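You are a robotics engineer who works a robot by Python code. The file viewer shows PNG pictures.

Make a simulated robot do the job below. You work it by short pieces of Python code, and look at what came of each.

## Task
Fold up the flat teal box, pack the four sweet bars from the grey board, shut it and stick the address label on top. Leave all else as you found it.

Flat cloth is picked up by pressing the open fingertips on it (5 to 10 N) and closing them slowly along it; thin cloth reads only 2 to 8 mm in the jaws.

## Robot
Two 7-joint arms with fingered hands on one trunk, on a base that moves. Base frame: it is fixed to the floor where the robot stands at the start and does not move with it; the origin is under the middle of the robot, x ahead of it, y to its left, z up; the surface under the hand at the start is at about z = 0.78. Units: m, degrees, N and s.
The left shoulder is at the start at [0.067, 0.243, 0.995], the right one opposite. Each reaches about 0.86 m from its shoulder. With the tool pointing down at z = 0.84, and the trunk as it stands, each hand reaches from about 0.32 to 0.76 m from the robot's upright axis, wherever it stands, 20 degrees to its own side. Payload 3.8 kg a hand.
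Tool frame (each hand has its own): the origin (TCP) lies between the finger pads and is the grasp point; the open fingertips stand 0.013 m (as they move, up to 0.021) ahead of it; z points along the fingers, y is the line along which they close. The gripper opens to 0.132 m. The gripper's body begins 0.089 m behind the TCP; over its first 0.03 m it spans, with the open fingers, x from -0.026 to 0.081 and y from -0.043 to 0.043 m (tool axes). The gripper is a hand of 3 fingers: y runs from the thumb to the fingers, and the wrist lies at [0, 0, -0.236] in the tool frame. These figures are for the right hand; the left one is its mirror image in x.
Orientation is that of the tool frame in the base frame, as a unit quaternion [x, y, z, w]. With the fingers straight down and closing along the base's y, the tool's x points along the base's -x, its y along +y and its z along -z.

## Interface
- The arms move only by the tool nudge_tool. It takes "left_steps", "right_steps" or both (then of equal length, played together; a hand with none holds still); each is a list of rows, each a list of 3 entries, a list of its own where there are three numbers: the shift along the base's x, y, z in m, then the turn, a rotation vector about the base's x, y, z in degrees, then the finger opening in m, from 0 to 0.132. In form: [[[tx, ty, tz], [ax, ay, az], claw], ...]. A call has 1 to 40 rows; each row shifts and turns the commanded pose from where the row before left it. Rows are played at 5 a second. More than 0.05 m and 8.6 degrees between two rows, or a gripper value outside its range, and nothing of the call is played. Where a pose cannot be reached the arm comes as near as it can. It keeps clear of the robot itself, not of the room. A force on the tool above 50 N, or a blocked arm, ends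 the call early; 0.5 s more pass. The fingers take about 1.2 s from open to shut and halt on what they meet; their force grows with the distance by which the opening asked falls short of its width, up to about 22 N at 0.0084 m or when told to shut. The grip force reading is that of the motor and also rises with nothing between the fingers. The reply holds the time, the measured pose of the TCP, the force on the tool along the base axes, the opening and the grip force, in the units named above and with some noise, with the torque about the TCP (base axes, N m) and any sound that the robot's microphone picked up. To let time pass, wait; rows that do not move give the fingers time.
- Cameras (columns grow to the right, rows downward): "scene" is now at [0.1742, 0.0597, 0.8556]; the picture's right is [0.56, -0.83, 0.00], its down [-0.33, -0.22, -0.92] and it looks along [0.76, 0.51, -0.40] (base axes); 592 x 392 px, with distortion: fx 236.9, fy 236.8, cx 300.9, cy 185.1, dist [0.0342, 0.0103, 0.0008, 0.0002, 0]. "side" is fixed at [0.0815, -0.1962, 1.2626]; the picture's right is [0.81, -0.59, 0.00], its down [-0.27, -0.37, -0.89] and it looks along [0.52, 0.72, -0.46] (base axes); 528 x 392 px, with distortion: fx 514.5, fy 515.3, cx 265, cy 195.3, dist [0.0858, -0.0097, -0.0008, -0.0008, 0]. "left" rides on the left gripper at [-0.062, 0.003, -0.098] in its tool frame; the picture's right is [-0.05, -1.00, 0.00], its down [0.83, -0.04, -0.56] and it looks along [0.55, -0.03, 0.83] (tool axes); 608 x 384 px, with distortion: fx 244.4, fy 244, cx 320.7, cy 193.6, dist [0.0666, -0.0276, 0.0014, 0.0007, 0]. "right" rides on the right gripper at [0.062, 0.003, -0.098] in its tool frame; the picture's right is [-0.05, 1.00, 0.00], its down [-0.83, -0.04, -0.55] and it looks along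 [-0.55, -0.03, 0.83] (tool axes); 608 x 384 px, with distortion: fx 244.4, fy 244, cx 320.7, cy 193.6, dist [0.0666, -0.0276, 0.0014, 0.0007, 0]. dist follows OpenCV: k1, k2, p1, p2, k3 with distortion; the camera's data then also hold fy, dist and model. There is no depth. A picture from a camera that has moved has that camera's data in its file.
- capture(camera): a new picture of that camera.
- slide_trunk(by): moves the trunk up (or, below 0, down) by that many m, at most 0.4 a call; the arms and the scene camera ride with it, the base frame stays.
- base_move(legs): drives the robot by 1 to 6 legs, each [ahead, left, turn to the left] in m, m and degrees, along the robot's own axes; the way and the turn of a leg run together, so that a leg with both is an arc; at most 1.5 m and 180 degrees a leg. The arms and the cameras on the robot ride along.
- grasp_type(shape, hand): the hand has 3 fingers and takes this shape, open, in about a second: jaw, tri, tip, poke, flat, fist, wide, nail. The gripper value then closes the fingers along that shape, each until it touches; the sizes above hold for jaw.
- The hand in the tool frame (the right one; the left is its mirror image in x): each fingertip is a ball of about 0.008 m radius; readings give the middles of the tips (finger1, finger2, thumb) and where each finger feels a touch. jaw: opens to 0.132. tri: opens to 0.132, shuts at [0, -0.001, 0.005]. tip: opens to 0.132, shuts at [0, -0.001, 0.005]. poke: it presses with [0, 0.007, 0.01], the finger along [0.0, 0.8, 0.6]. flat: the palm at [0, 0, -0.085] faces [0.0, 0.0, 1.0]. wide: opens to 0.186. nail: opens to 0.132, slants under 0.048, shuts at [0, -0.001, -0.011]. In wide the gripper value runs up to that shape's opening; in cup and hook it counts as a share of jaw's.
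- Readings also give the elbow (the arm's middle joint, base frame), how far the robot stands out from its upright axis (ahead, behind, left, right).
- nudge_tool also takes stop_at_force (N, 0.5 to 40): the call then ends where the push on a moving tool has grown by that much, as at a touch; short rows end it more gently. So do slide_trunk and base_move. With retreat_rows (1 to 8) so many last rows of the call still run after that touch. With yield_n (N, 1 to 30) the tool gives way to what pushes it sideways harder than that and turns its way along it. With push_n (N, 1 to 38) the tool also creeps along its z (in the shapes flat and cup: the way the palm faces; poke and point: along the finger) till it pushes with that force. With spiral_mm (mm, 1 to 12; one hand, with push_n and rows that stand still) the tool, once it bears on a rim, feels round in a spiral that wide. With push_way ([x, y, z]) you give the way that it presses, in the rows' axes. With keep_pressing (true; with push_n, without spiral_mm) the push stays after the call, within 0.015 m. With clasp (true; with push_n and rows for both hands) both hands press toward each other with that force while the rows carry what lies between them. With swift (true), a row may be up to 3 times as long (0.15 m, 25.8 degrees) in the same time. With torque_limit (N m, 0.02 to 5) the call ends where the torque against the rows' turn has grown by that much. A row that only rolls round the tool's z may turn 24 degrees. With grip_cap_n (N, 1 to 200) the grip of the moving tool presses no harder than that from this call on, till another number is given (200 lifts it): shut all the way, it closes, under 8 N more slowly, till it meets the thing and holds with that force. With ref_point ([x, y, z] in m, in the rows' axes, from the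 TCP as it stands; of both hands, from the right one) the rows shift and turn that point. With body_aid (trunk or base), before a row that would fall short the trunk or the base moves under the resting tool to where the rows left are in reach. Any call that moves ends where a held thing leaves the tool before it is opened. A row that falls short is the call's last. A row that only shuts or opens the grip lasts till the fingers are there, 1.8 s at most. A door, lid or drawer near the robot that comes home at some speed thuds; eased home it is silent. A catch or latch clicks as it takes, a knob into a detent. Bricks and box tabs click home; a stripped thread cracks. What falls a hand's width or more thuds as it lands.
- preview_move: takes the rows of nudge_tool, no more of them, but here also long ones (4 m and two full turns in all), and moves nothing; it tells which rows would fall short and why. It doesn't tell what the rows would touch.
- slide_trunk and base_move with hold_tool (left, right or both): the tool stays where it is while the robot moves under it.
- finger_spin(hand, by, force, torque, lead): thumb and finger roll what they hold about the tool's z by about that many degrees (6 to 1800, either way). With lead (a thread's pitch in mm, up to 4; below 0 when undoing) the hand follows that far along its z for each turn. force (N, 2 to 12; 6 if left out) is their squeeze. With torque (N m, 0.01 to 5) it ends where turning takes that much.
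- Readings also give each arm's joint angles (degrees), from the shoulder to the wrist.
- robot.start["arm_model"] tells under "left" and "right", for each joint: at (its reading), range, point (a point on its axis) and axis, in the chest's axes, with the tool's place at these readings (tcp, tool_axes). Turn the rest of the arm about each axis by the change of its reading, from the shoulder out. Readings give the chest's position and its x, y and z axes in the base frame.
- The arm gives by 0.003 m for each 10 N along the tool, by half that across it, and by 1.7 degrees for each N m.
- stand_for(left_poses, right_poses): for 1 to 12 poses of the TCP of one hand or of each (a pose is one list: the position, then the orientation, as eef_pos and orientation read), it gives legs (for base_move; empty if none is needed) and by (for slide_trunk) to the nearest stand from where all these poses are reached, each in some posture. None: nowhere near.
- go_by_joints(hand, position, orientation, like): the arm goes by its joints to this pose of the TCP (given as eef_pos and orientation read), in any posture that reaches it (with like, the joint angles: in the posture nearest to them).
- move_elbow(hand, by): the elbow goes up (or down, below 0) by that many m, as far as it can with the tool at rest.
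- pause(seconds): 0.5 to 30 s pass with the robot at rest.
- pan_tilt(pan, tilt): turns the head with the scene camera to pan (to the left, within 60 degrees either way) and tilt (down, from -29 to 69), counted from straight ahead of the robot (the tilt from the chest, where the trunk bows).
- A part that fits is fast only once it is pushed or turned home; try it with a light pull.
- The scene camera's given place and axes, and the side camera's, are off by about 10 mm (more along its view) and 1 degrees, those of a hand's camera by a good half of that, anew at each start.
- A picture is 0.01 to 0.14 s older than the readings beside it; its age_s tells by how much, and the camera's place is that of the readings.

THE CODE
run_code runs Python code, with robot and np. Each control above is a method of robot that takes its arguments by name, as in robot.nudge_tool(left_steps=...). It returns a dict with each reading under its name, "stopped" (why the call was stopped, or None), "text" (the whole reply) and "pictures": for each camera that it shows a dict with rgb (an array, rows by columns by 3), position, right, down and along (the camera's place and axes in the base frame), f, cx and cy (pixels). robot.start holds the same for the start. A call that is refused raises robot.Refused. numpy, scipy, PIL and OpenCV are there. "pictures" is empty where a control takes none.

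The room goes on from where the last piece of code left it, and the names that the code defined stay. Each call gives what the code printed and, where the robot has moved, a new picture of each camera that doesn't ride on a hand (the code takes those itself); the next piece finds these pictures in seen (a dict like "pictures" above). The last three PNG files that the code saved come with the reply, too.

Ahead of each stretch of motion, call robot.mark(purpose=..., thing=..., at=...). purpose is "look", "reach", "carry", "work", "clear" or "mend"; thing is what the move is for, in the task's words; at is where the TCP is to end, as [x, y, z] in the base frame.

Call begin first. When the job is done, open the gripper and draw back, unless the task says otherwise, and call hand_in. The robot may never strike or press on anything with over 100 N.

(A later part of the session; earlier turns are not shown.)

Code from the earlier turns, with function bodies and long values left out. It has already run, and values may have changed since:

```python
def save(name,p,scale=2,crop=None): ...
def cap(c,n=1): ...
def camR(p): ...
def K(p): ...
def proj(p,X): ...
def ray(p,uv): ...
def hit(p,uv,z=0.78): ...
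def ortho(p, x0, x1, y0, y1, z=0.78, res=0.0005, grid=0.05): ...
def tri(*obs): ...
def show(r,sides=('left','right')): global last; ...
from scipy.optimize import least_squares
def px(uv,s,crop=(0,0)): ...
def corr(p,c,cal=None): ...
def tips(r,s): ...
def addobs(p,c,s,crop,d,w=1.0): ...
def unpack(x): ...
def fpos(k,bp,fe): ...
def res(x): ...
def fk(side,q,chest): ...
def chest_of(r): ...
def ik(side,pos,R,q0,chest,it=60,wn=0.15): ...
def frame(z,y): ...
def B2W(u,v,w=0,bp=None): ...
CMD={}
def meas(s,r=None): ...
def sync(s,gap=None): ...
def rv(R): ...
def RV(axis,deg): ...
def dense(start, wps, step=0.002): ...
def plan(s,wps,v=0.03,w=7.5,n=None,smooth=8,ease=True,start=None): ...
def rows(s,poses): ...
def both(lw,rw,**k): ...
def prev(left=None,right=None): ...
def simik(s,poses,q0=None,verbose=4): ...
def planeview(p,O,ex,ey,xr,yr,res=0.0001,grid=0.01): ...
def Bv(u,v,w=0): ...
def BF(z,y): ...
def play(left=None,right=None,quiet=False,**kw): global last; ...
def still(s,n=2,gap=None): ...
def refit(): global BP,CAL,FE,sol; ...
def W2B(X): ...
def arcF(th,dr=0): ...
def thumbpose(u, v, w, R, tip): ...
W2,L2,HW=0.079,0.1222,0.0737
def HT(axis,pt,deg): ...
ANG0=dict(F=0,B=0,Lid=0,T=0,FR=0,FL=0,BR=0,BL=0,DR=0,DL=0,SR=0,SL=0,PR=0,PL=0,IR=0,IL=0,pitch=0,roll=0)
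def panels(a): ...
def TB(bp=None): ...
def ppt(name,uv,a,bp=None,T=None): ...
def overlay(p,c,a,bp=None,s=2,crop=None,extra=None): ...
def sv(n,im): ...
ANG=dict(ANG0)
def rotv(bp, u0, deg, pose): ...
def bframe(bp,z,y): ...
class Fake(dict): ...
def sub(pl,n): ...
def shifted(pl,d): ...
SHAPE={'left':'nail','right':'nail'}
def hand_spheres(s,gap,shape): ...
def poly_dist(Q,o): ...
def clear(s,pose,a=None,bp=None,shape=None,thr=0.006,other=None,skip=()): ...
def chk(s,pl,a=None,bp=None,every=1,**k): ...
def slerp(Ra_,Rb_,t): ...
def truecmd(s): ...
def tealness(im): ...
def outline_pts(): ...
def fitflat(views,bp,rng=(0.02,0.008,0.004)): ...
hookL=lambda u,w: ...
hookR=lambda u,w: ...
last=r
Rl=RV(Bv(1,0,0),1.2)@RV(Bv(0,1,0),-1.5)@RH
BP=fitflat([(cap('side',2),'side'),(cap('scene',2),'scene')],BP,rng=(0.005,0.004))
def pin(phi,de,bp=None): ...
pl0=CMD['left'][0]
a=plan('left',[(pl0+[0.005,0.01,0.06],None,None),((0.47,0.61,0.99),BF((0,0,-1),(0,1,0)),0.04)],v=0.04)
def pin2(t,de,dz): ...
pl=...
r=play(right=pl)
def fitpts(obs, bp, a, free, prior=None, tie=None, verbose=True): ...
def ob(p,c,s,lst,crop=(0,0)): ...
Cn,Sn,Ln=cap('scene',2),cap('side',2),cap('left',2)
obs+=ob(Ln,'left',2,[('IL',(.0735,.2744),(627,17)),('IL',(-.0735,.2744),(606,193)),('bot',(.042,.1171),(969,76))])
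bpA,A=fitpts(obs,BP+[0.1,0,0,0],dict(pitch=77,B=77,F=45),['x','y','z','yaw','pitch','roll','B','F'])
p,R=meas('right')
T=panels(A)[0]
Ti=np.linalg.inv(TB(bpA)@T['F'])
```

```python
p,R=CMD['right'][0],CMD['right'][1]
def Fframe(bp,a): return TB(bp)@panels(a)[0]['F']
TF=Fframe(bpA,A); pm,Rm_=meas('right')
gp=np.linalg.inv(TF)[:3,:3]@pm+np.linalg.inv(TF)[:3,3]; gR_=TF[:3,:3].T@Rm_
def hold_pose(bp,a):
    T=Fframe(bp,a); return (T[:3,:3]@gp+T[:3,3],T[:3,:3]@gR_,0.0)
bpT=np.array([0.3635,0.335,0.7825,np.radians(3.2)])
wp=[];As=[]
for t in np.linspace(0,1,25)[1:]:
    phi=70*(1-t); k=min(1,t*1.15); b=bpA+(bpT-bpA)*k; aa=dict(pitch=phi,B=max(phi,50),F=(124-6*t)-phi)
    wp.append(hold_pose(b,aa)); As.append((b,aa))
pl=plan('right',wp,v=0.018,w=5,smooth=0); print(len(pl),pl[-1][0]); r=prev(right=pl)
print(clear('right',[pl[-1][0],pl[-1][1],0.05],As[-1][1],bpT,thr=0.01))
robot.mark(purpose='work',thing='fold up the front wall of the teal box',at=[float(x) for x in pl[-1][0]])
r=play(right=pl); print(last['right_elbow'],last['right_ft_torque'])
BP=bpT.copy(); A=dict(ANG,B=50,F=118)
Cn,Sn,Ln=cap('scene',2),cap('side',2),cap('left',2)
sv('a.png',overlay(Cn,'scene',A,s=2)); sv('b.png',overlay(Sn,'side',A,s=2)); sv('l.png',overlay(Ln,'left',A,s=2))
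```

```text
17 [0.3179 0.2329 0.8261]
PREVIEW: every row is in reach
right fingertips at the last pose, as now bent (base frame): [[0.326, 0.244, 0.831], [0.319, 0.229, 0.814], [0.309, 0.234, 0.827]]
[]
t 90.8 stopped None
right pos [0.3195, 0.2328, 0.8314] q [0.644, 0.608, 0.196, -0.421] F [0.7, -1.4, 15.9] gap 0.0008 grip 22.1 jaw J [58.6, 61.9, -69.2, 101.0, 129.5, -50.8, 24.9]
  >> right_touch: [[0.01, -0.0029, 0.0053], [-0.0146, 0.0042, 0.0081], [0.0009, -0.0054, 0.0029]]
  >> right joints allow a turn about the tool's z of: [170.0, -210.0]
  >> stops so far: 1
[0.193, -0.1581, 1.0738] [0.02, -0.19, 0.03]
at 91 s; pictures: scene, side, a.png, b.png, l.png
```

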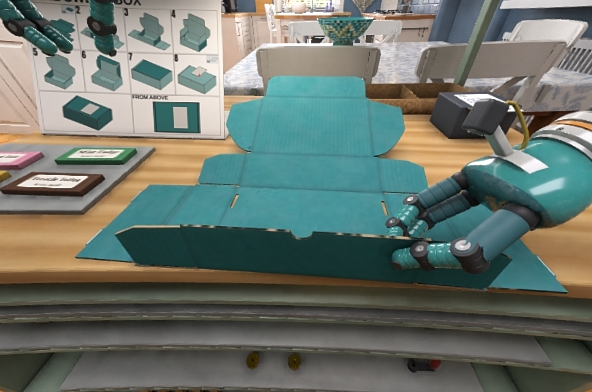

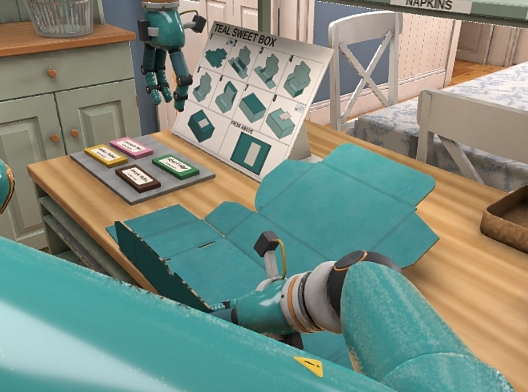

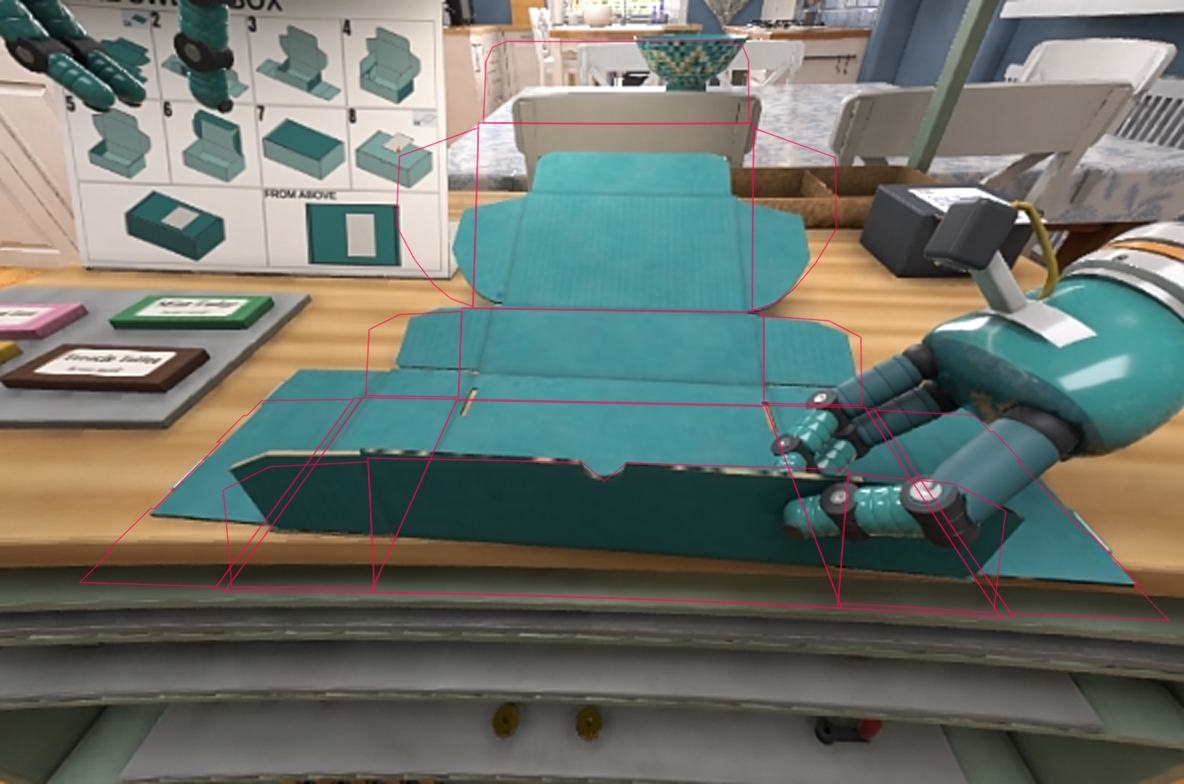

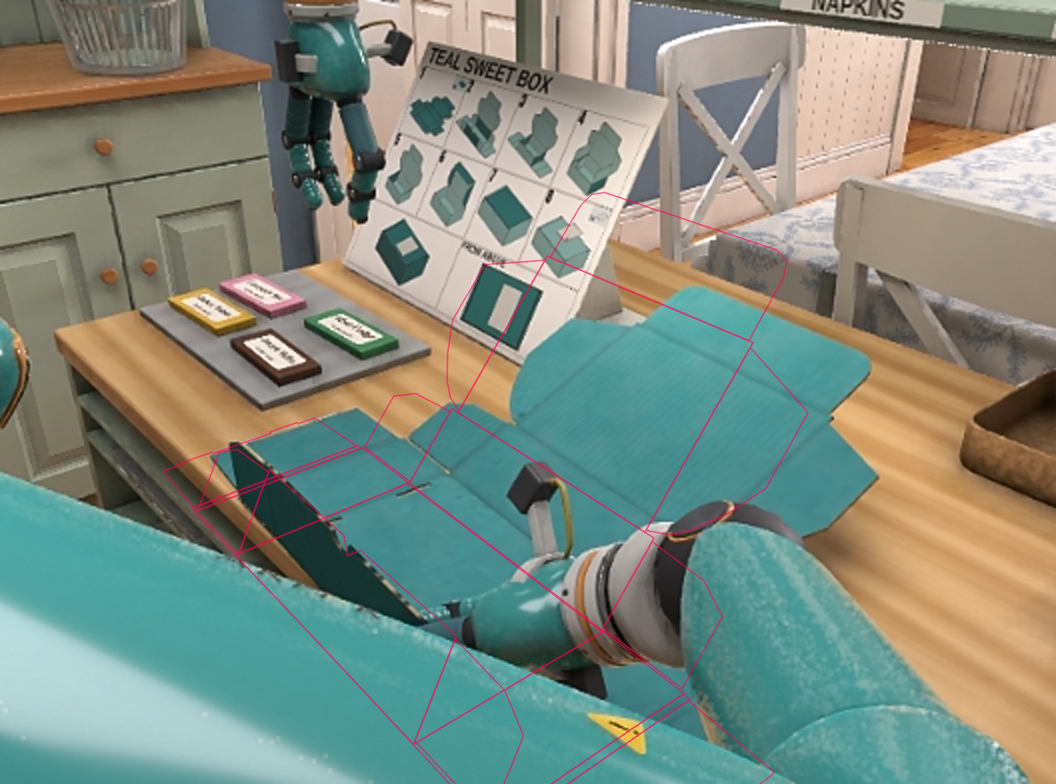

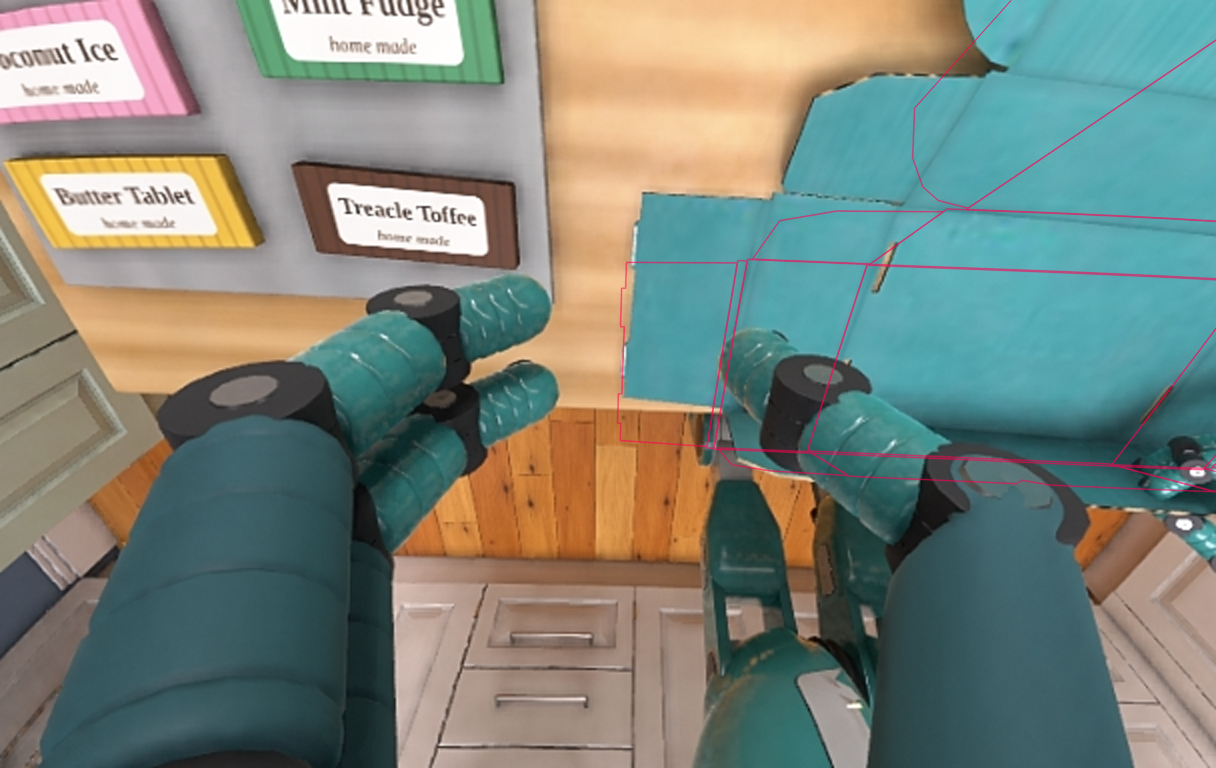

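```python
obs=ob(Cn,'scene',2,[('FL',(-.1347,.1953),(230,467)),('FL',(-.0815,.1953),(272,528)),('FR',(-.1347,-.1953),(1024,519)),('IL',(-.0735,.2744),(151,516)),('IL',(.0735,.2744),(299,370)),('IR',(-.0735,-.2744),(1135,583)),('bot',(.042,.1171),(470,402)),('BL',(.1347,.1953),(407,317)),('DL',(.2782,.1762),(462,209)),('DR',(.2782,-.1762),(803,216)),('Lid',(.3071,.1114),(527,195)),('Lid',(.3071,-.1114),(738,197)),('Lid',(.1547,.1142),(502,303)),('Lid',(.1547,-.1142),(753,313)),('T',(.375,0),(633,153)),('F',(-.143,0),(604,478))])
obs+=ob(Sn,'side',2,[('IL',(.0735,.2744),(358,408)),('IL',(-.0735,.2744),(211,456)),('bot',(.042,.1171),(413,490)),('DR',(.2782,-.1762),(879,477)),('DR',(.2209,-.177),(840,527)),('Lid',(.3071,-.1114),(831,418)),('DL',(.2782,.1762),(570,319)),('Lid',(.3071,.1114),(641,326))])
obs+=ob(Ln,'left',2,[('IL',(.0735,.2744),(642,193)),('IL',(-.0735,.2744),(625,397)),('bot',(.042,.1171),(884,267)),('Lid',(.1547,.1142),(1003,70))])
bpA,A=fitpts(obs,BP+[0.03,0,0,0],dict(B=25,F=90),['x','y','z','yaw','pitch','B','F','Lid','T'])
p,R=meas('right'); T=panels(A)[0]; Ti=np.linalg.inv(TB(bpA)@T['F'])
print('TCP in F',Ti[:3,:3]@p+Ti[:3,3],'\naxes in F\n',Ti[:3,:3]@R); print(last['right_fingertips']); print(tips(last,'right')@Ti[:3,:3].T+Ti[:3,3])
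sv('a.png',overlay(Cn,'scene',A,bpA,s=2))
```

```text
bp [0.3929 0.3325 0.7818 0.012 ] yaw 0.69 {'F': 86.9, 'B': 24.7, 'Lid': -2.1, 'T': 3.4, 'pitch': -0.1}
 resid [0.8 2.5 0.9 0.5 0.8 1.2 0.1 1.9 1.5 1.  0.9 1.5 0.5 1.7 0.1 0.2 0.8 0.9 0.1 0.2 6.1 0.6 0.6 2.3 0.4 1.1 0.9 1.1]
TCP in F [-0.1295 -0.0988  0.0062] 
axes in F
 [[-0.7525  0.3562  0.5539]
 [ 0.6158  0.0824  0.7836]
 [ 0.2335  0.9308 -0.2814]]
[[0.0116, 0.0022, 0.0031], [-0.012, 0.0073, 0.0045], [-0.0003, -0.01, 0.0044]]
[[-0.1357 -0.0891  0.0101]
 [-0.1153 -0.1021  0.0089]
 [-0.1304 -0.0964 -0.0044]]
at 91 s; pictures: a.png
```

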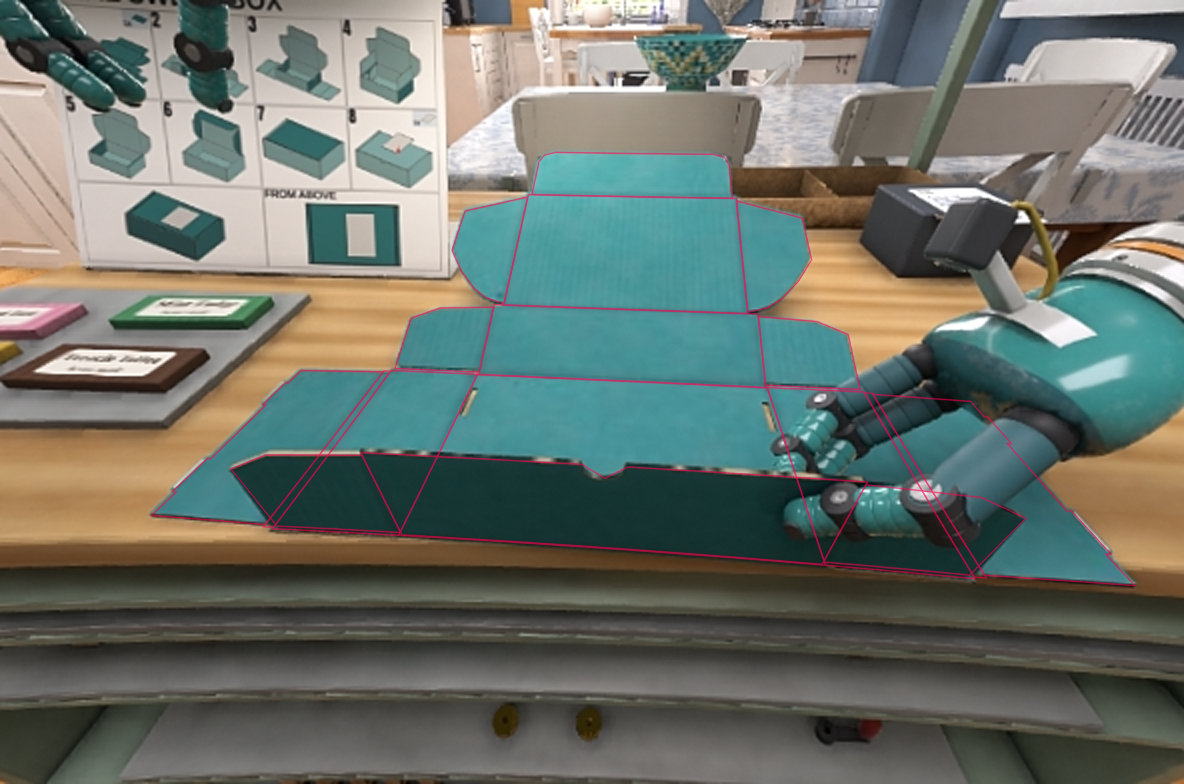

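```python
BP=bpA.copy(); BP[2]=0.782; ANG=dict(ANG0,F=87,B=25)
RH=BF((0,0,-1),(0,1,0)); Rl=RV(Bv(1,0,0),1.0)@RH
pHd=B2W(0.03,0.035,0.0165)
a=plan('left',[(B2W(0.035,0.09,0.10),Rl,0.09),(B2W(0.03,0.035,0.035),Rl,0.10),(pHd,Rl,0.10)],v=0.035)
b=plan('right',[(CMD['right'][0]+[0,0,0.002],None,None)],n=len(a))
chk('left',a,ANG,other=CMD['right']); r=prev(left=a)
robot.mark(purpose='reach',thing='floor of the teal box, to hold it down',at=[float(x) for x in pHd])
r=play(left=a,right=b)
robot.mark(purpose='work',thing='hold down the floor of the teal box',at=[float(x) for x in pHd])
r=play(left=still('left',5),push_n=24,push_way=[0,0,-1],keep_pressing=True); show(r,['right']); print(last['right_ft_torque'])
def on_arc(pose0,f0,f1,rot,dr=0,gap=0.0):
    # move the TCP about the front crease from wall angle f0 to f1, turning the hand by rot degrees only
    c=B2W(-W2,0,-0.001); ax=Bv(0,1,0); d=pose0[0]-c; al=(d@ax)*ax; rad=d-al
    rad=rad*(1+dr/np.linalg.norm(rad))
    return (c+al+RV(ax,f1-f0)@rad,RV(ax,rot)@pose0[1],gap)
P0=[x for x in CMD['right']]
wp=[on_arc(P0,87,f,(f-87)*0.3,dr=np.interp(f,[87,110],[0,0.002])) for f in np.arange(90,136,3)]
for w_,f in zip(wp[::3],np.arange(90,136,9)): print(f,w_[0],clear('right',w_,dict(ANG,F=f),other=CMD['left'],skip=('F',)),clear('left',CMD['left'],dict(ANG,F=f),skip=('bot','table')))
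```

```text
l 10 ['table:thtip0 4', 'bot:thtip0 2']
PREVIEW: every row is in reach
left fingertips at the last pose, as now bent (base frame): [[0.434, 0.396, 0.794], [0.41, 0.394, 0.794], [0.423, 0.339, 0.794]]
t 93.4 stopped None
left pos [0.4223, 0.3699, 0.8006] q [-0.005, 1.0, 0.006, -0.002] F [0.2, 1.1, -0.5] gap 0.0993 grip 0.1 wide J [78.0, 33.5, -71.8, 87.7, -107.3, 84.5, -20.0]
right pos [0.3193, 0.2326, 0.8317] q [0.644, 0.608, 0.196, -0.421] F [0.6, 0.9, 10.8] gap 0.0006 grip 22.3 jaw J [58.6, 62.1, -69.1, 101.2, 129.4, -50.7, 25.0]
  >> right_touch: [[0.01, -0.002, 0.0048], [-0.0131, 0.0035, 0.0082], [0.0013, -0.0033, 0.0021]]
  >> left joints allow a turn about the tool's z of: [150.0, -210.0]
  >> right joints allow a turn about the tool's z of: [170.0, -210.0]
  >> stops so far: 1
t 94.9 stopped None
left pos [0.4233, 0.3662, 0.7957] q [-0.005, 1.0, 0.001, 0.0] F [-2.6, 3.2, 24.0] gap 0.0989 grip 0.1 wide J [77.6, 33.4, -71.8, 87.3, -107.6, 83.7, -20.4]
  >> left_mean force: [-2.95, 2.18, 18.44]
  >> left_touch: [[-0.0109, 0.0615, 0.0126], [0.0116, 0.0618, 0.0129], [0.0001, -0.0643, 0.0125]]
  >> right_mean force: [1.99, 0.65, 10.9]
  >> right_touch: [[0.0101, -0.0023, 0.0055], [-0.0145, 0.0042, 0.0093], [0.0017, -0.0059, 0.0018]]
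  >> left joints allow a turn about the tool's z of: [150.0, -220.0]
  >> stops so far: 1
t 94.9 stopped None
right pos [0.3189, 0.2323, 0.8328] q [0.644, 0.608, 0.197, -0.42] F [2.2, 0.3, 12.2] gap 0.0007 grip 22.2 jaw J [58.5, 62.0, -69.1, 101.1, 129.4, -50.7, 24.9]
  >> left_mean force: [-2.95, 2.18, 18.44]
  >> left_touch: [[-0.0109, 0.0615, 0.0126], [0.0116, 0.0618, 0.0129], [0.0001, -0.0643, 0.0125]]
  >> right_mean force: [1.99, 0.65, 10.9]
  >> right_touch: [[0.0101, -0.0023, 0.0055], [-0.0145, 0.0042, 0.0093], [0.0017, -0.0059, 0.0018]]
  >> left joints allow a turn about the tool's z of: [150.0, -220.0]
  >> stops so far: 1
[0.02, -0.31, 0.01]
90 [0.3203 0.2329 0.8281] ['FR:thmid -3'] []
99 [0.3279 0.233  0.8275] ['FR:thmid0 -2'] []
108 [0.3353 0.2331 0.8256] ['FR:thmid0 -1'] []
117 [0.3421 0.2331 0.8221] ['FR:thmid0 0'] []
126 [0.3482 0.2332 0.8173] ['FR:thmid0 1'] []
135 [0.3535 0.2333 0.8117] ['FR:thmid0 2'] []
at 95 s; pictures: scene, side
```

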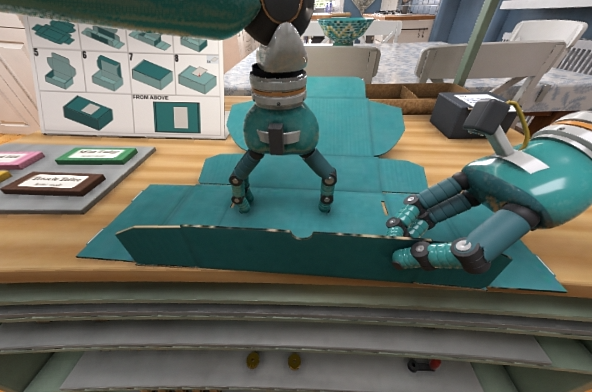

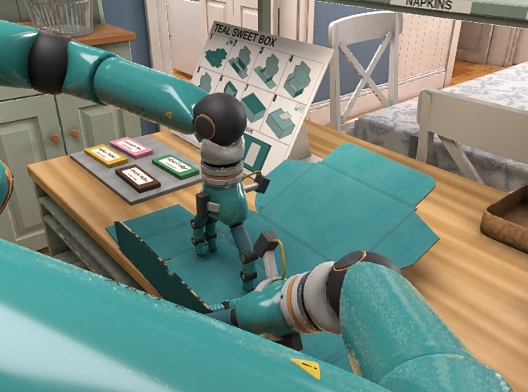

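```python
wp=[on_arc(P0,87,f,(f-87)*0.45,dr=np.interp(f,[87,110],[0,0.002])) for f in np.arange(90,136,3)]
pl=plan('right',wp,v=0.006,w=5,smooth=0); print(len(pl),clear('right',pl[-1],dict(ANG,F=135),skip=('F',))); r=prev(right=pl)
robot.mark(purpose='work',thing='overbend the front wall of the teal box',at=[float(x) for x in pl[-1][0]])
r=play(right=pl); print(last['right_ft_torque'])
Cn,Ln=cap('scene',2),cap('left',2)
sv('a.png',overlay(Cn,'scene',dict(ANG,F=135),s=2)); sv('l.png',overlay(Ln,'left',dict(ANG,F=135),s=2))
back=[on_arc(P0,87,f,np.interp(f,[88,135],[-14,21.6]),dr=0.005,gap=np.interp(f,[88,120,135],[0.034,0.02,0.004])) for f in np.arange(132,87,-4)]
pl=plan('right',back,v=0.008,w=6,smooth=0)
robot.mark(purpose='clear',thing='front wall of the teal box',at=[float(x) for x in pl[-1][0]])
r=play(right=pl+[pl[-1]]); print(last['right_ft_torque'])
Cn,Ln,Sn=cap('scene',2),cap('left',2),cap('side',2)
sv('b.png',overlay(Cn,'scene',dict(ANG,F=88),s=2))
```

```text
9 ['table:f2prox0 3', 'bot:f2mid 5', 'FR:thmid0 1', 'SR:f2prox0 1']
PREVIEW: every row is in reach
right fingertips at the last pose, as now bent (base frame): [[0.359, 0.243, 0.817], [0.352, 0.23, 0.797], [0.344, 0.235, 0.816]]
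t 97.2 stopped None
right pos [0.3544, 0.2342, 0.8163] q [0.672, 0.514, 0.071, -0.528] F [3.8, 0.1, 12.0] gap 0.0007 grip 21.4 jaw J [61.9, 48.5, -69.7, 73.2, 141.0, -73.0, 27.8]
  >> left_touch: [[-0.0118, 0.0612, 0.0138], [0.0119, 0.0619, 0.0144], [0.0018, -0.0648, 0.0137]]
  >> right_touch: [[0.0119, 0.0009, 0.0039], [-0.011, -0.0022, 0.0049], [-0.0013, -0.0038, 0.0027]]
  >> right joints allow a turn about the tool's z of: [150.0, -210.0]
  >> stops so far: 1
[0.01, 0.1, -0.13]
t 100.2 stopped None
right pos [0.3187, 0.2324, 0.8332] q [0.616, 0.653, 0.271, -0.348] F [-0.7, -0.5, 1.0] gap 0.034 grip 0.0 jaw J [57.7, 66.1, -70.2, 109.4, 121.4, -39.6, 22.2]
  >> left_touch: [[-0.0112, 0.0613, 0.0137], [0.0123, 0.0617, 0.014], [0.0003, -0.0647, 0.0134]]
  >> right_touch: [-, -, [0.002, -0.0201, 0.0008]]
  >> right joints allow a turn about the tool's z of: [180.0, -200.0]
  >> stops so far: 1
[0.0, 0.0, 0.01]
at 100 s; pictures: scene, side, a.png, l.png, b.png
```

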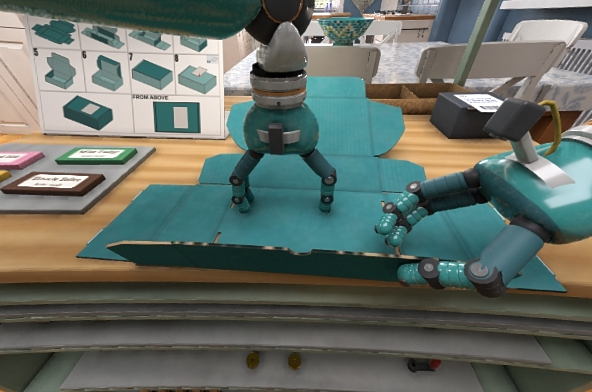

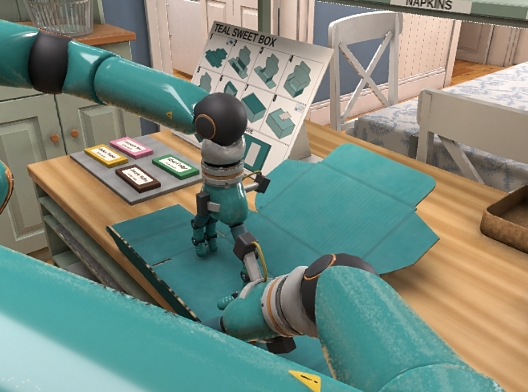

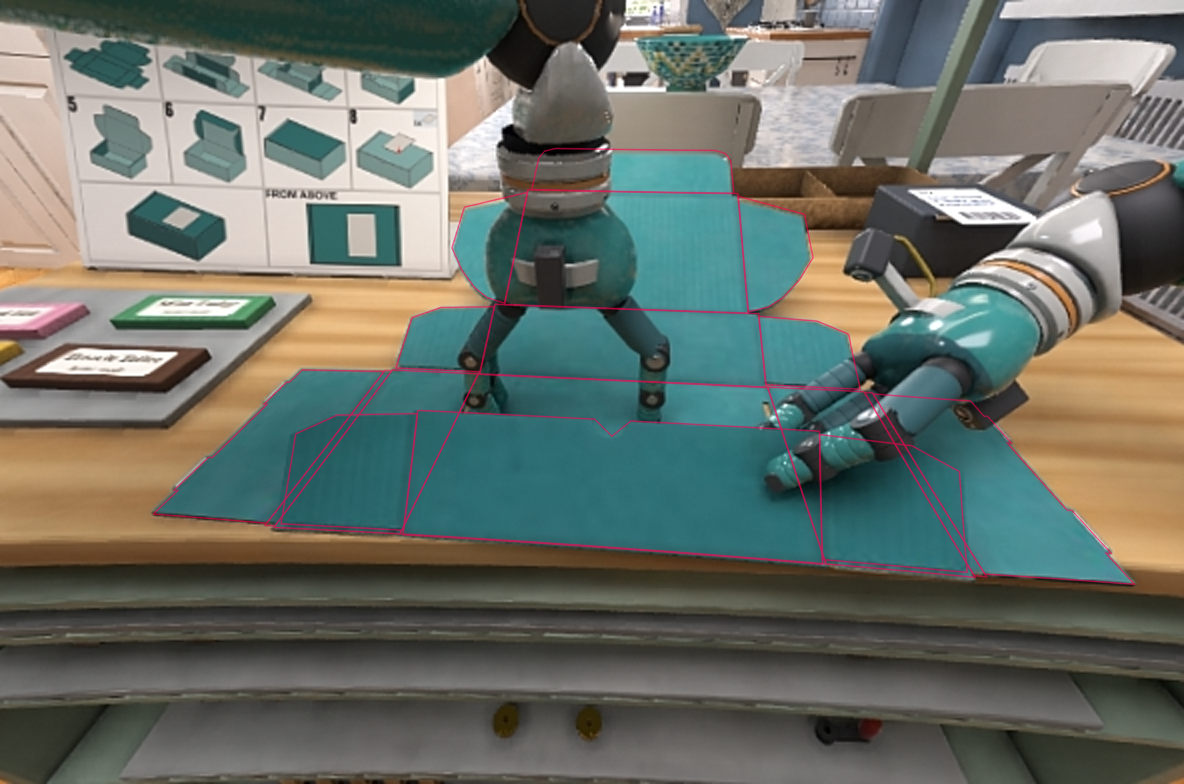

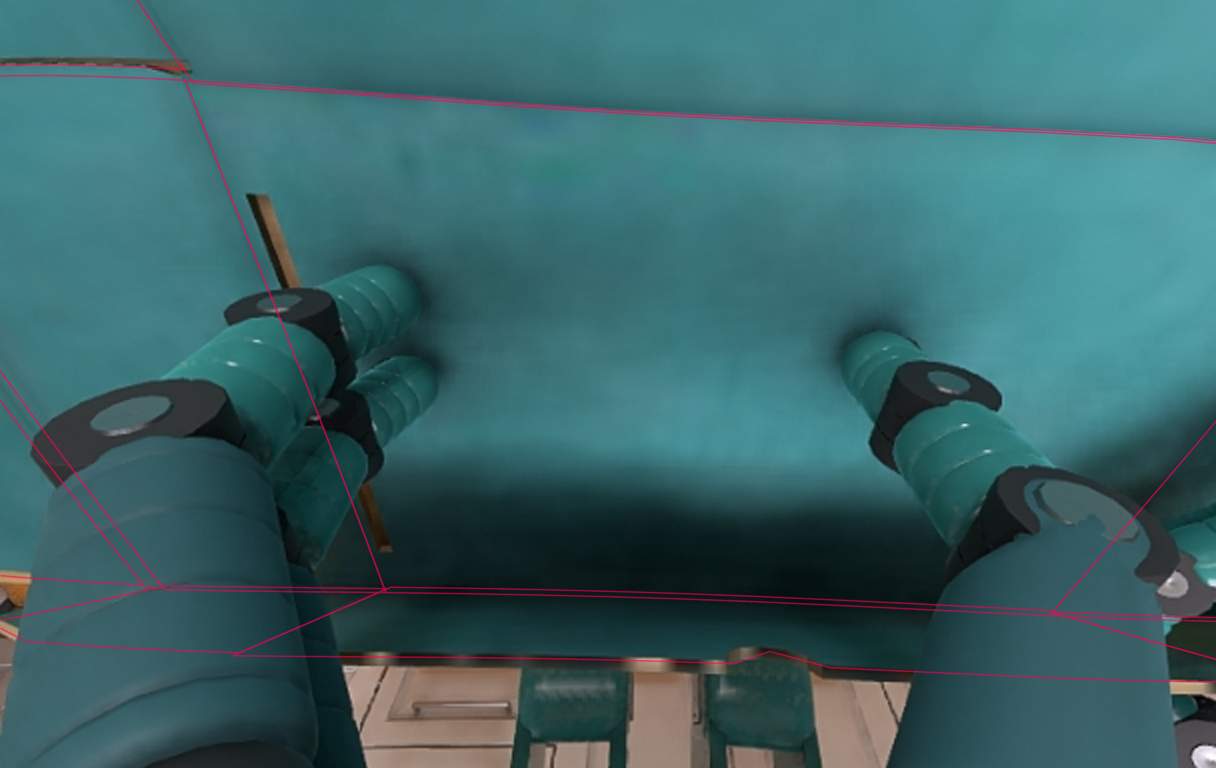

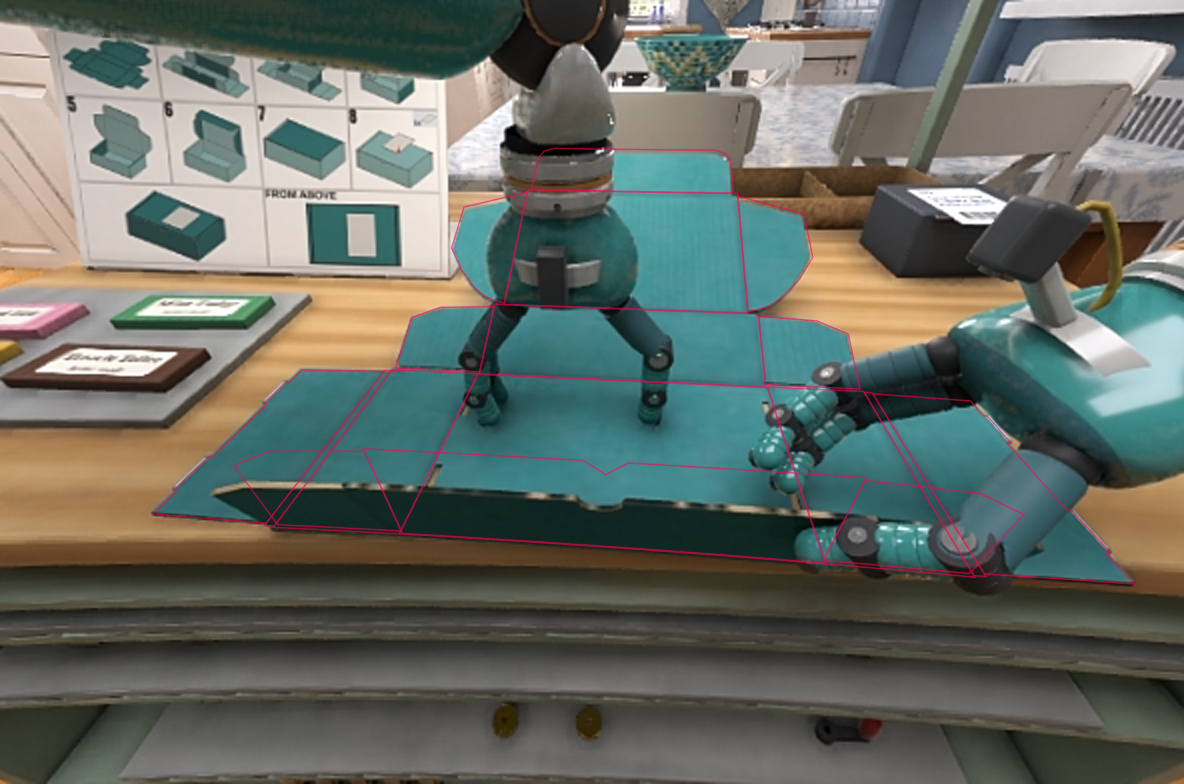

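```python
obs=ob(Cn,'scene',2,[('FL',(-.1347,.1953),(212,494)),('F',(-.143,0),(602,509)),('F',(-.1527,.121),(345,484)),('IL',(-.0735,.2744),(151,516)),('IL',(.0735,.2744),(299,370)),('IR',(-.0735,-.2744),(1135,583)),('BL',(.1347,.1953),(407,317)),('DL',(.2782,.1762),(462,209)),('DR',(.2782,-.1762),(803,216)),('Lid',(.3071,-.1114),(738,197))])
_b,_a=fitpts(obs,BP,dict(ANG,F=70),['F','B'])
def touch(s,panel,a,uv,R,gap,side=-1,ref=(0,0,0.005),pen=0.0005,bp=None,only=None,shape=None):
    # hand pose whose nearest part just touches the panel's outer (side=-1) or inner (+1) face, ref point over uv
    T,O=panels(a); M=TB(bp)@T[panel]; n=M[:3,2]*side; base=(M@np.r_[uv,-0.001,1])[:3]-R@np.array(ref)
    nm,C,r_=hand_spheres(s,gap,shape or SHAPE[s])
    if only: k=[i for i,x in enumerate(nm) if x.startswith(only)]; C,r_=C[k],r_[k]
    Mi=np.linalg.inv(M)
    for d in np.arange(0.09,-0.02,-0.0005):
        X=base+n*d+C@R.T
        if (poly_dist(X@Mi[:3,:3].T+Mi[:3,3],O[panel])-r_).min()<-pen: break
    return (base+n*d,R,gap)
def Rb(z,y): return BF(z,y)
Rpr=Rb((0.2,0.55,-0.81),(0,0.83,0.56)); Rpr2=Rb((0.0,0.45,-0.89),(0,0.89,0.45))
pc=CMD['right'][0]
w1=[(pc+[-0.003,-0.012,0.04],slerp(CMD['right'][1],Rpr,0.3),0.02),(B2W(-0.135,-0.095,0.085),slerp(CMD['right'][1],Rpr,0.85),0.0)]
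Fs=[65,75,90,105,120,135,150,160,166]
w2=[touch('right','F',dict(ANG,F=f),(-0.131,-0.085),slerp(Rpr,Rpr2,np.interp(f,[90,150],[0,1])),0.0,pen=np.interp(f,[65,166],[0,0.003])) for f in Fs]
for f,w_ in zip(Fs,w2): print(f,W2B(w_[0]),clear('right',w_,dict(ANG,F=f),other=CMD['left']),clear('left',CMD['left'],dict(ANG,F=f),skip=('bot','table')))
pl=plan('right',w1+w2[:1],v=0.02); chk('right',pl,dict(ANG,F=64)); simik('right',pl+w2,verbose=4); r=prev(right=pl+[list(x) for x in w2])
```

```text
bp [0.3929 0.3325 0.782  0.012 ] yaw 0.69 {'F': 71.7, 'B': 24.1}
 resid [0.8 0.6 1.4 1.3 1.2 0.7 2.3 1.2 0.1 1.3]
65 [-0.1301 -0.0878  0.0371] ['F:f2mid0 -0'] []
75 [-0.1186 -0.0878  0.0466] ['F:f2mid0 -1'] []
90 [-0.1    -0.0878  0.0551] ['F:f2tip0 -1'] []
105 [-0.0837 -0.0876  0.0581] ['F:f2tip0 -1'] []
120 [-0.0665 -0.0875  0.0558] ['F:f2tip0 -2'] []
135 [-0.051  -0.0874  0.0486] ['F:f2tip0 -2'] []
150 [-0.0392 -0.0873  0.0386] ['F:thtip0 -3'] []
160 [-0.0337 -0.0873  0.0311] ['F:thtip0 -3'] []
166 [-0.031  -0.0873  0.0257] ['F:thtip0 -3'] []
  r 0 ['F:thmid -6', 'FR:thmid -4']
  r 1 ['F:thtip0 -1', 'FR:thmid0 1']
  r 2 ['F:thtip0 4']
  r 6 ['F:thtip0 4']
  r 7 ['F:thtip0 3']
  r 8 ['F:thtip0 4']
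  r 12 ['F:f2tip0 -2']
  r 13 ['F:f2tip -2']
  r 14 ['F:f2mid0 -1']
r 0 [0.319 0.231 0.838] [ 58.  67. -70. 110. 120. -40.  21.] 0.0 0.0 elb [ 0.18 -0.18  1.09] wr [0.35 0.05 0.99]
r 4 [0.313 0.222 0.873] [ 63.  71. -69. 120. 107. -43.  14.] 0.0 0.0 elb [ 0.18 -0.18  1.12] wr [0.33 0.06 1.04]
r 8 [0.282 0.23  0.869] [ 65.  73. -72. 132.  82. -41.  13.] 0.0 0.0 elb [ 0.18 -0.19  1.13] wr [0.28 0.09 1.06]
r 12 [0.261 0.239 0.845] [ 61.  69. -75. 139.  53. -45.  10.] 0.0 0.0 elb [ 0.18 -0.18  1.11] wr [0.22 0.11 1.04]
r 16 [0.275 0.243 0.829] [ 61.  67. -77. 136.  47. -44.   5.] 0.0 0.0 elb [ 0.18 -0.17  1.09] wr [0.23 0.11 1.02]
r 20 [0.343 0.245 0.831] [ 75.  61. -81. 118.  80. -45. -18.] 0.0 0.0 elb [ 0.23 -0.14  1.13] wr [0.33 0.13 1.04]
r 23 [0.363 0.245 0.808] [ 76.  57. -82. 109.  86. -47. -26.] 0.0 0.0 elb [ 0.25 -0.12  1.12] wr [0.36 0.14 1.02]
PREVIEW: every row is in reach
right fingertips at the last pose, as now bent (base frame): [[0.351, 0.269, 0.815], [0.375, 0.268, 0.814], [0.363, 0.223, 0.791]]
at 100 s; pictures: scene, side
```

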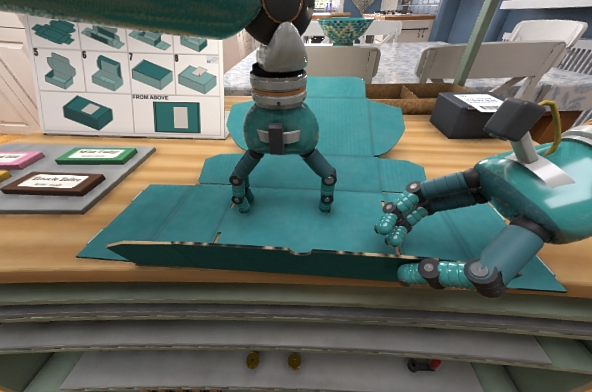

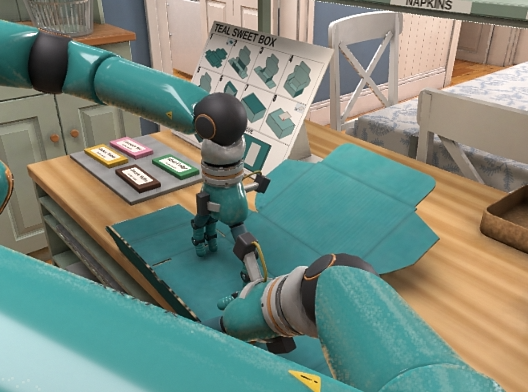

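```python
w1=[(pc+[-0.008,-0.012,0.045],slerp(CMD['right'][1],Rpr,0.25),0.025),(B2W(-0.138,-0.095,0.088),slerp(CMD['right'][1],Rpr,0.85),0.0),(B2W(-0.14,-0.088,0.045),Rpr,0.0)]
pl=plan('right',w1,v=0.022,ease=True); chk('right',pl[1:],dict(ANG,F=64),thr=0.003)
st=pl[-1]; pl2=plan('right',w2[1:],v=0.011,start=st,smooth=3)
robot.mark(purpose='work',thing='overbend the front wall of the teal box',at=[float(x) for x in pl2[-1][0]])
r=play(right=pl+pl2+[pl2[-1]]*6); print(last['right_ft_torque'])
Cn=cap('scene',2); sv('a.png',overlay(Cn,'scene',dict(ANG,F=166),s=2))
wb=[touch('right','F',dict(ANG,F=f),(-0.131,-0.085),slerp(Rpr,Rpr2,np.interp(f,[90,150],[0,1])),0.0,pen=0) for f in (150,135,120,105)]
wb+=[touch('right','F',dict(ANG,F=88),(-0.127,-0.105),Rpr,0.0,pen=0),touch('right','FR',dict(ANG,F=72),(-0.12,-0.172),Rpr,0.0,pen=-0.001)]
pl=plan('right',wb,v=0.016,smooth=4)
robot.mark(purpose='reach',thing='right front ear of the teal box',at=[float(x) for x in pl[-1][0]])
r=play(right=pl+[pl[-1]])
Cn,Ln,Sn=cap('scene',2),cap('left',2),cap('side',2)
sv('b.png',overlay(Cn,'scene',dict(ANG,F=80),s=2))
```

```text
r 0 ['F:thtip0 -1', 'FR:thtip 3']
t 107.2 stopped None
right pos [0.3559, 0.2483, 0.8241] q [-0.011, 0.971, 0.239, 0.005] F [-23.3, -4.5, 33.8] gap 0.0 grip 22.1 jaw J [77.3, 58.5, -82.9, 112.0, 86.1, -46.3, -24.4]
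  >> left_mean force: [6.29, 0.89, 23.6]
  >> left_touch: [[-0.0081, 0.0609, 0.0133], [0.0139, 0.0628, 0.013], [0.003, -0.0674, 0.0112]]
  >> right_mean force: [-23.83, -4.43, 34.69]
  >> right_touch: [-, [-0.0141, -0.0016, 0.0063], -]
  >> right joints allow a turn about the tool's z of: [200.0, -140.0]
  >> stops so far: 1
[0.04, -0.36, -0.07]
t 110.4 stopped None
right pos [0.2737, 0.1567, 0.8161] q [0.024, 0.952, 0.292, 0.095] F [-0.2, 0.3, 0.2] gap 0.0 grip 22.0 jaw J [61.9, 83.1, -85.9, 135.4, 55.3, -27.5, -9.3]
  >> left_touch: [[-0.0107, 0.0624, 0.0139], [0.0127, 0.0614, 0.0136], [0.002, -0.0649, 0.0129]]
  >> right joints allow a turn about the tool's z of: [240.0, -260.0]
  >> stops so far: 1
at 110 s; pictures: scene, side, a.png, b.png
```

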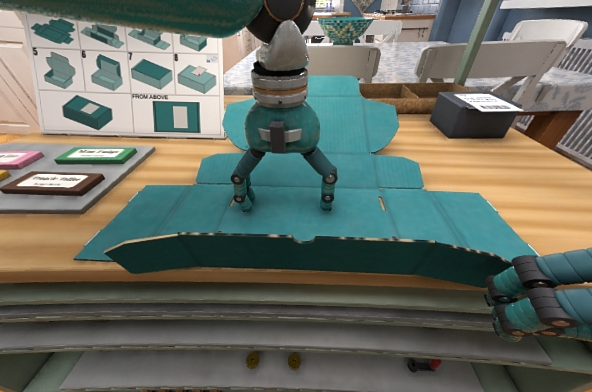

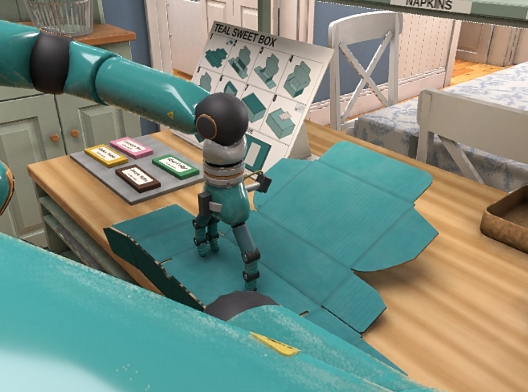

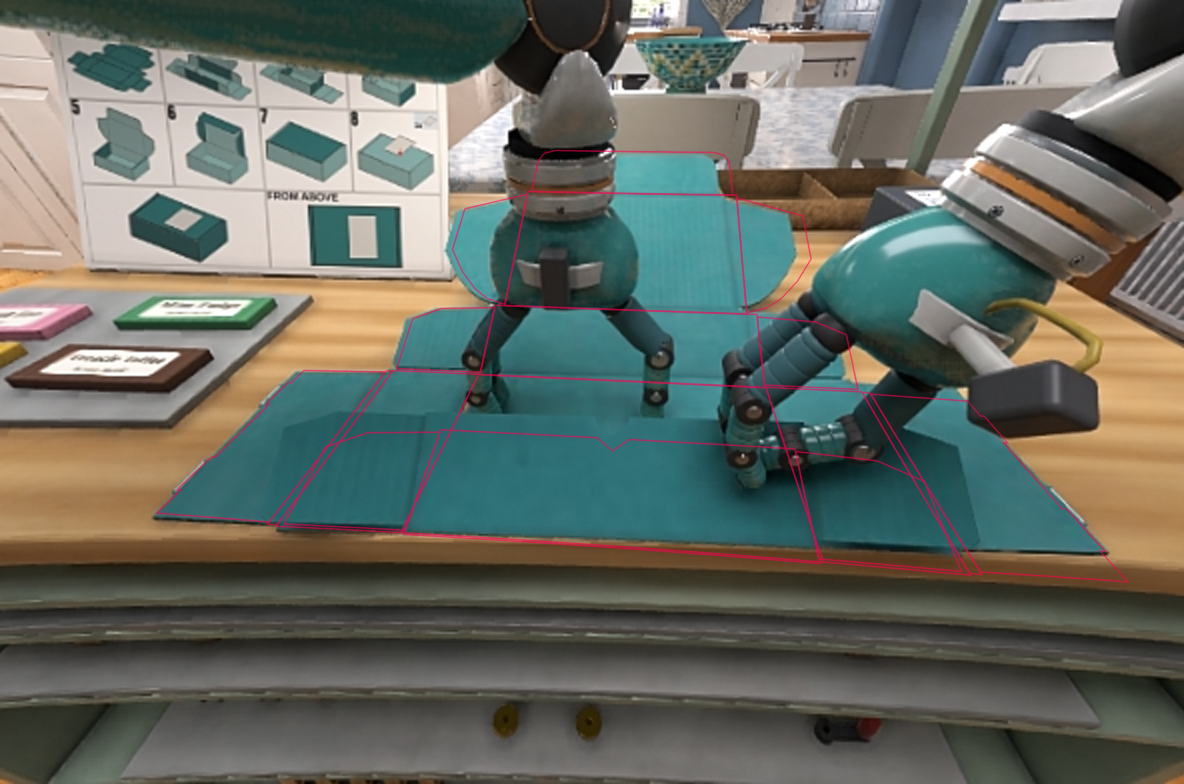

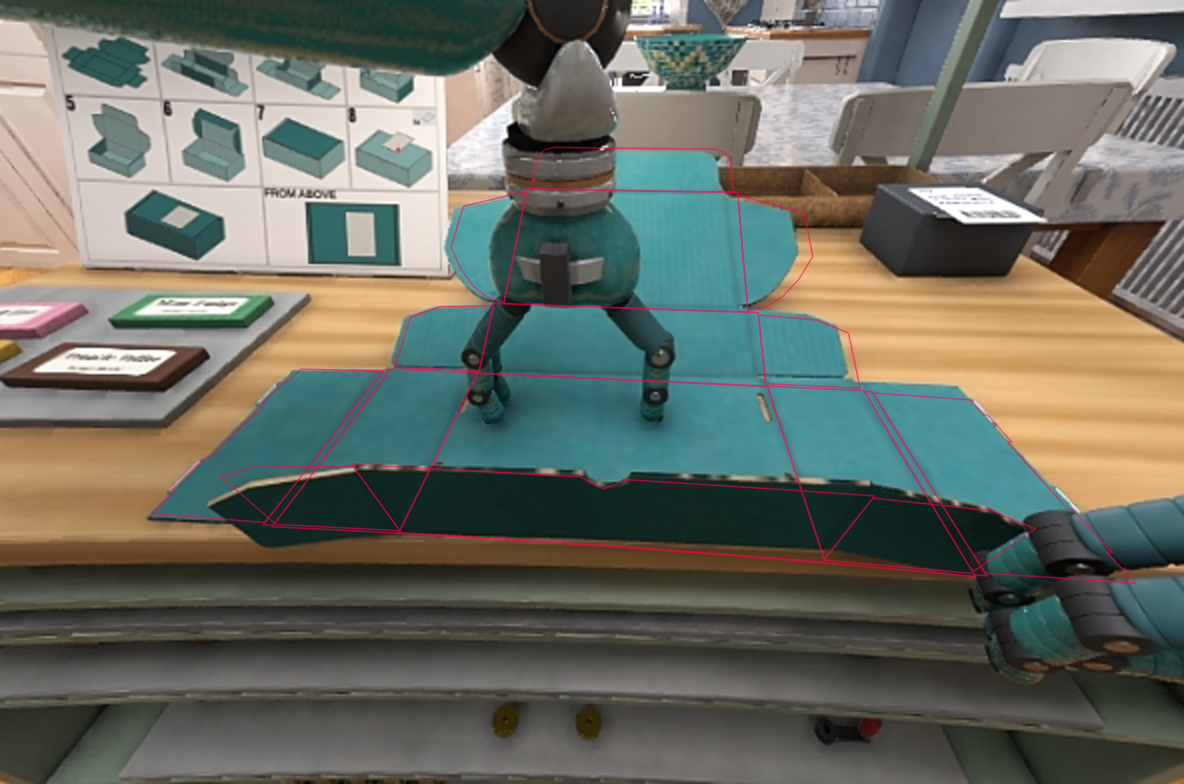

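```python
Cn,Ln,Sn,Rn=cap('scene',4),cap('left',3),cap('side',3),cap('right',3)
save('c.png',Cn,4,(60,140,330,290)); save('l.png',Ln,2); save('r.png',Rn,2)
```

```text
at 110 s; pictures: c.png, l.png, r.png
```

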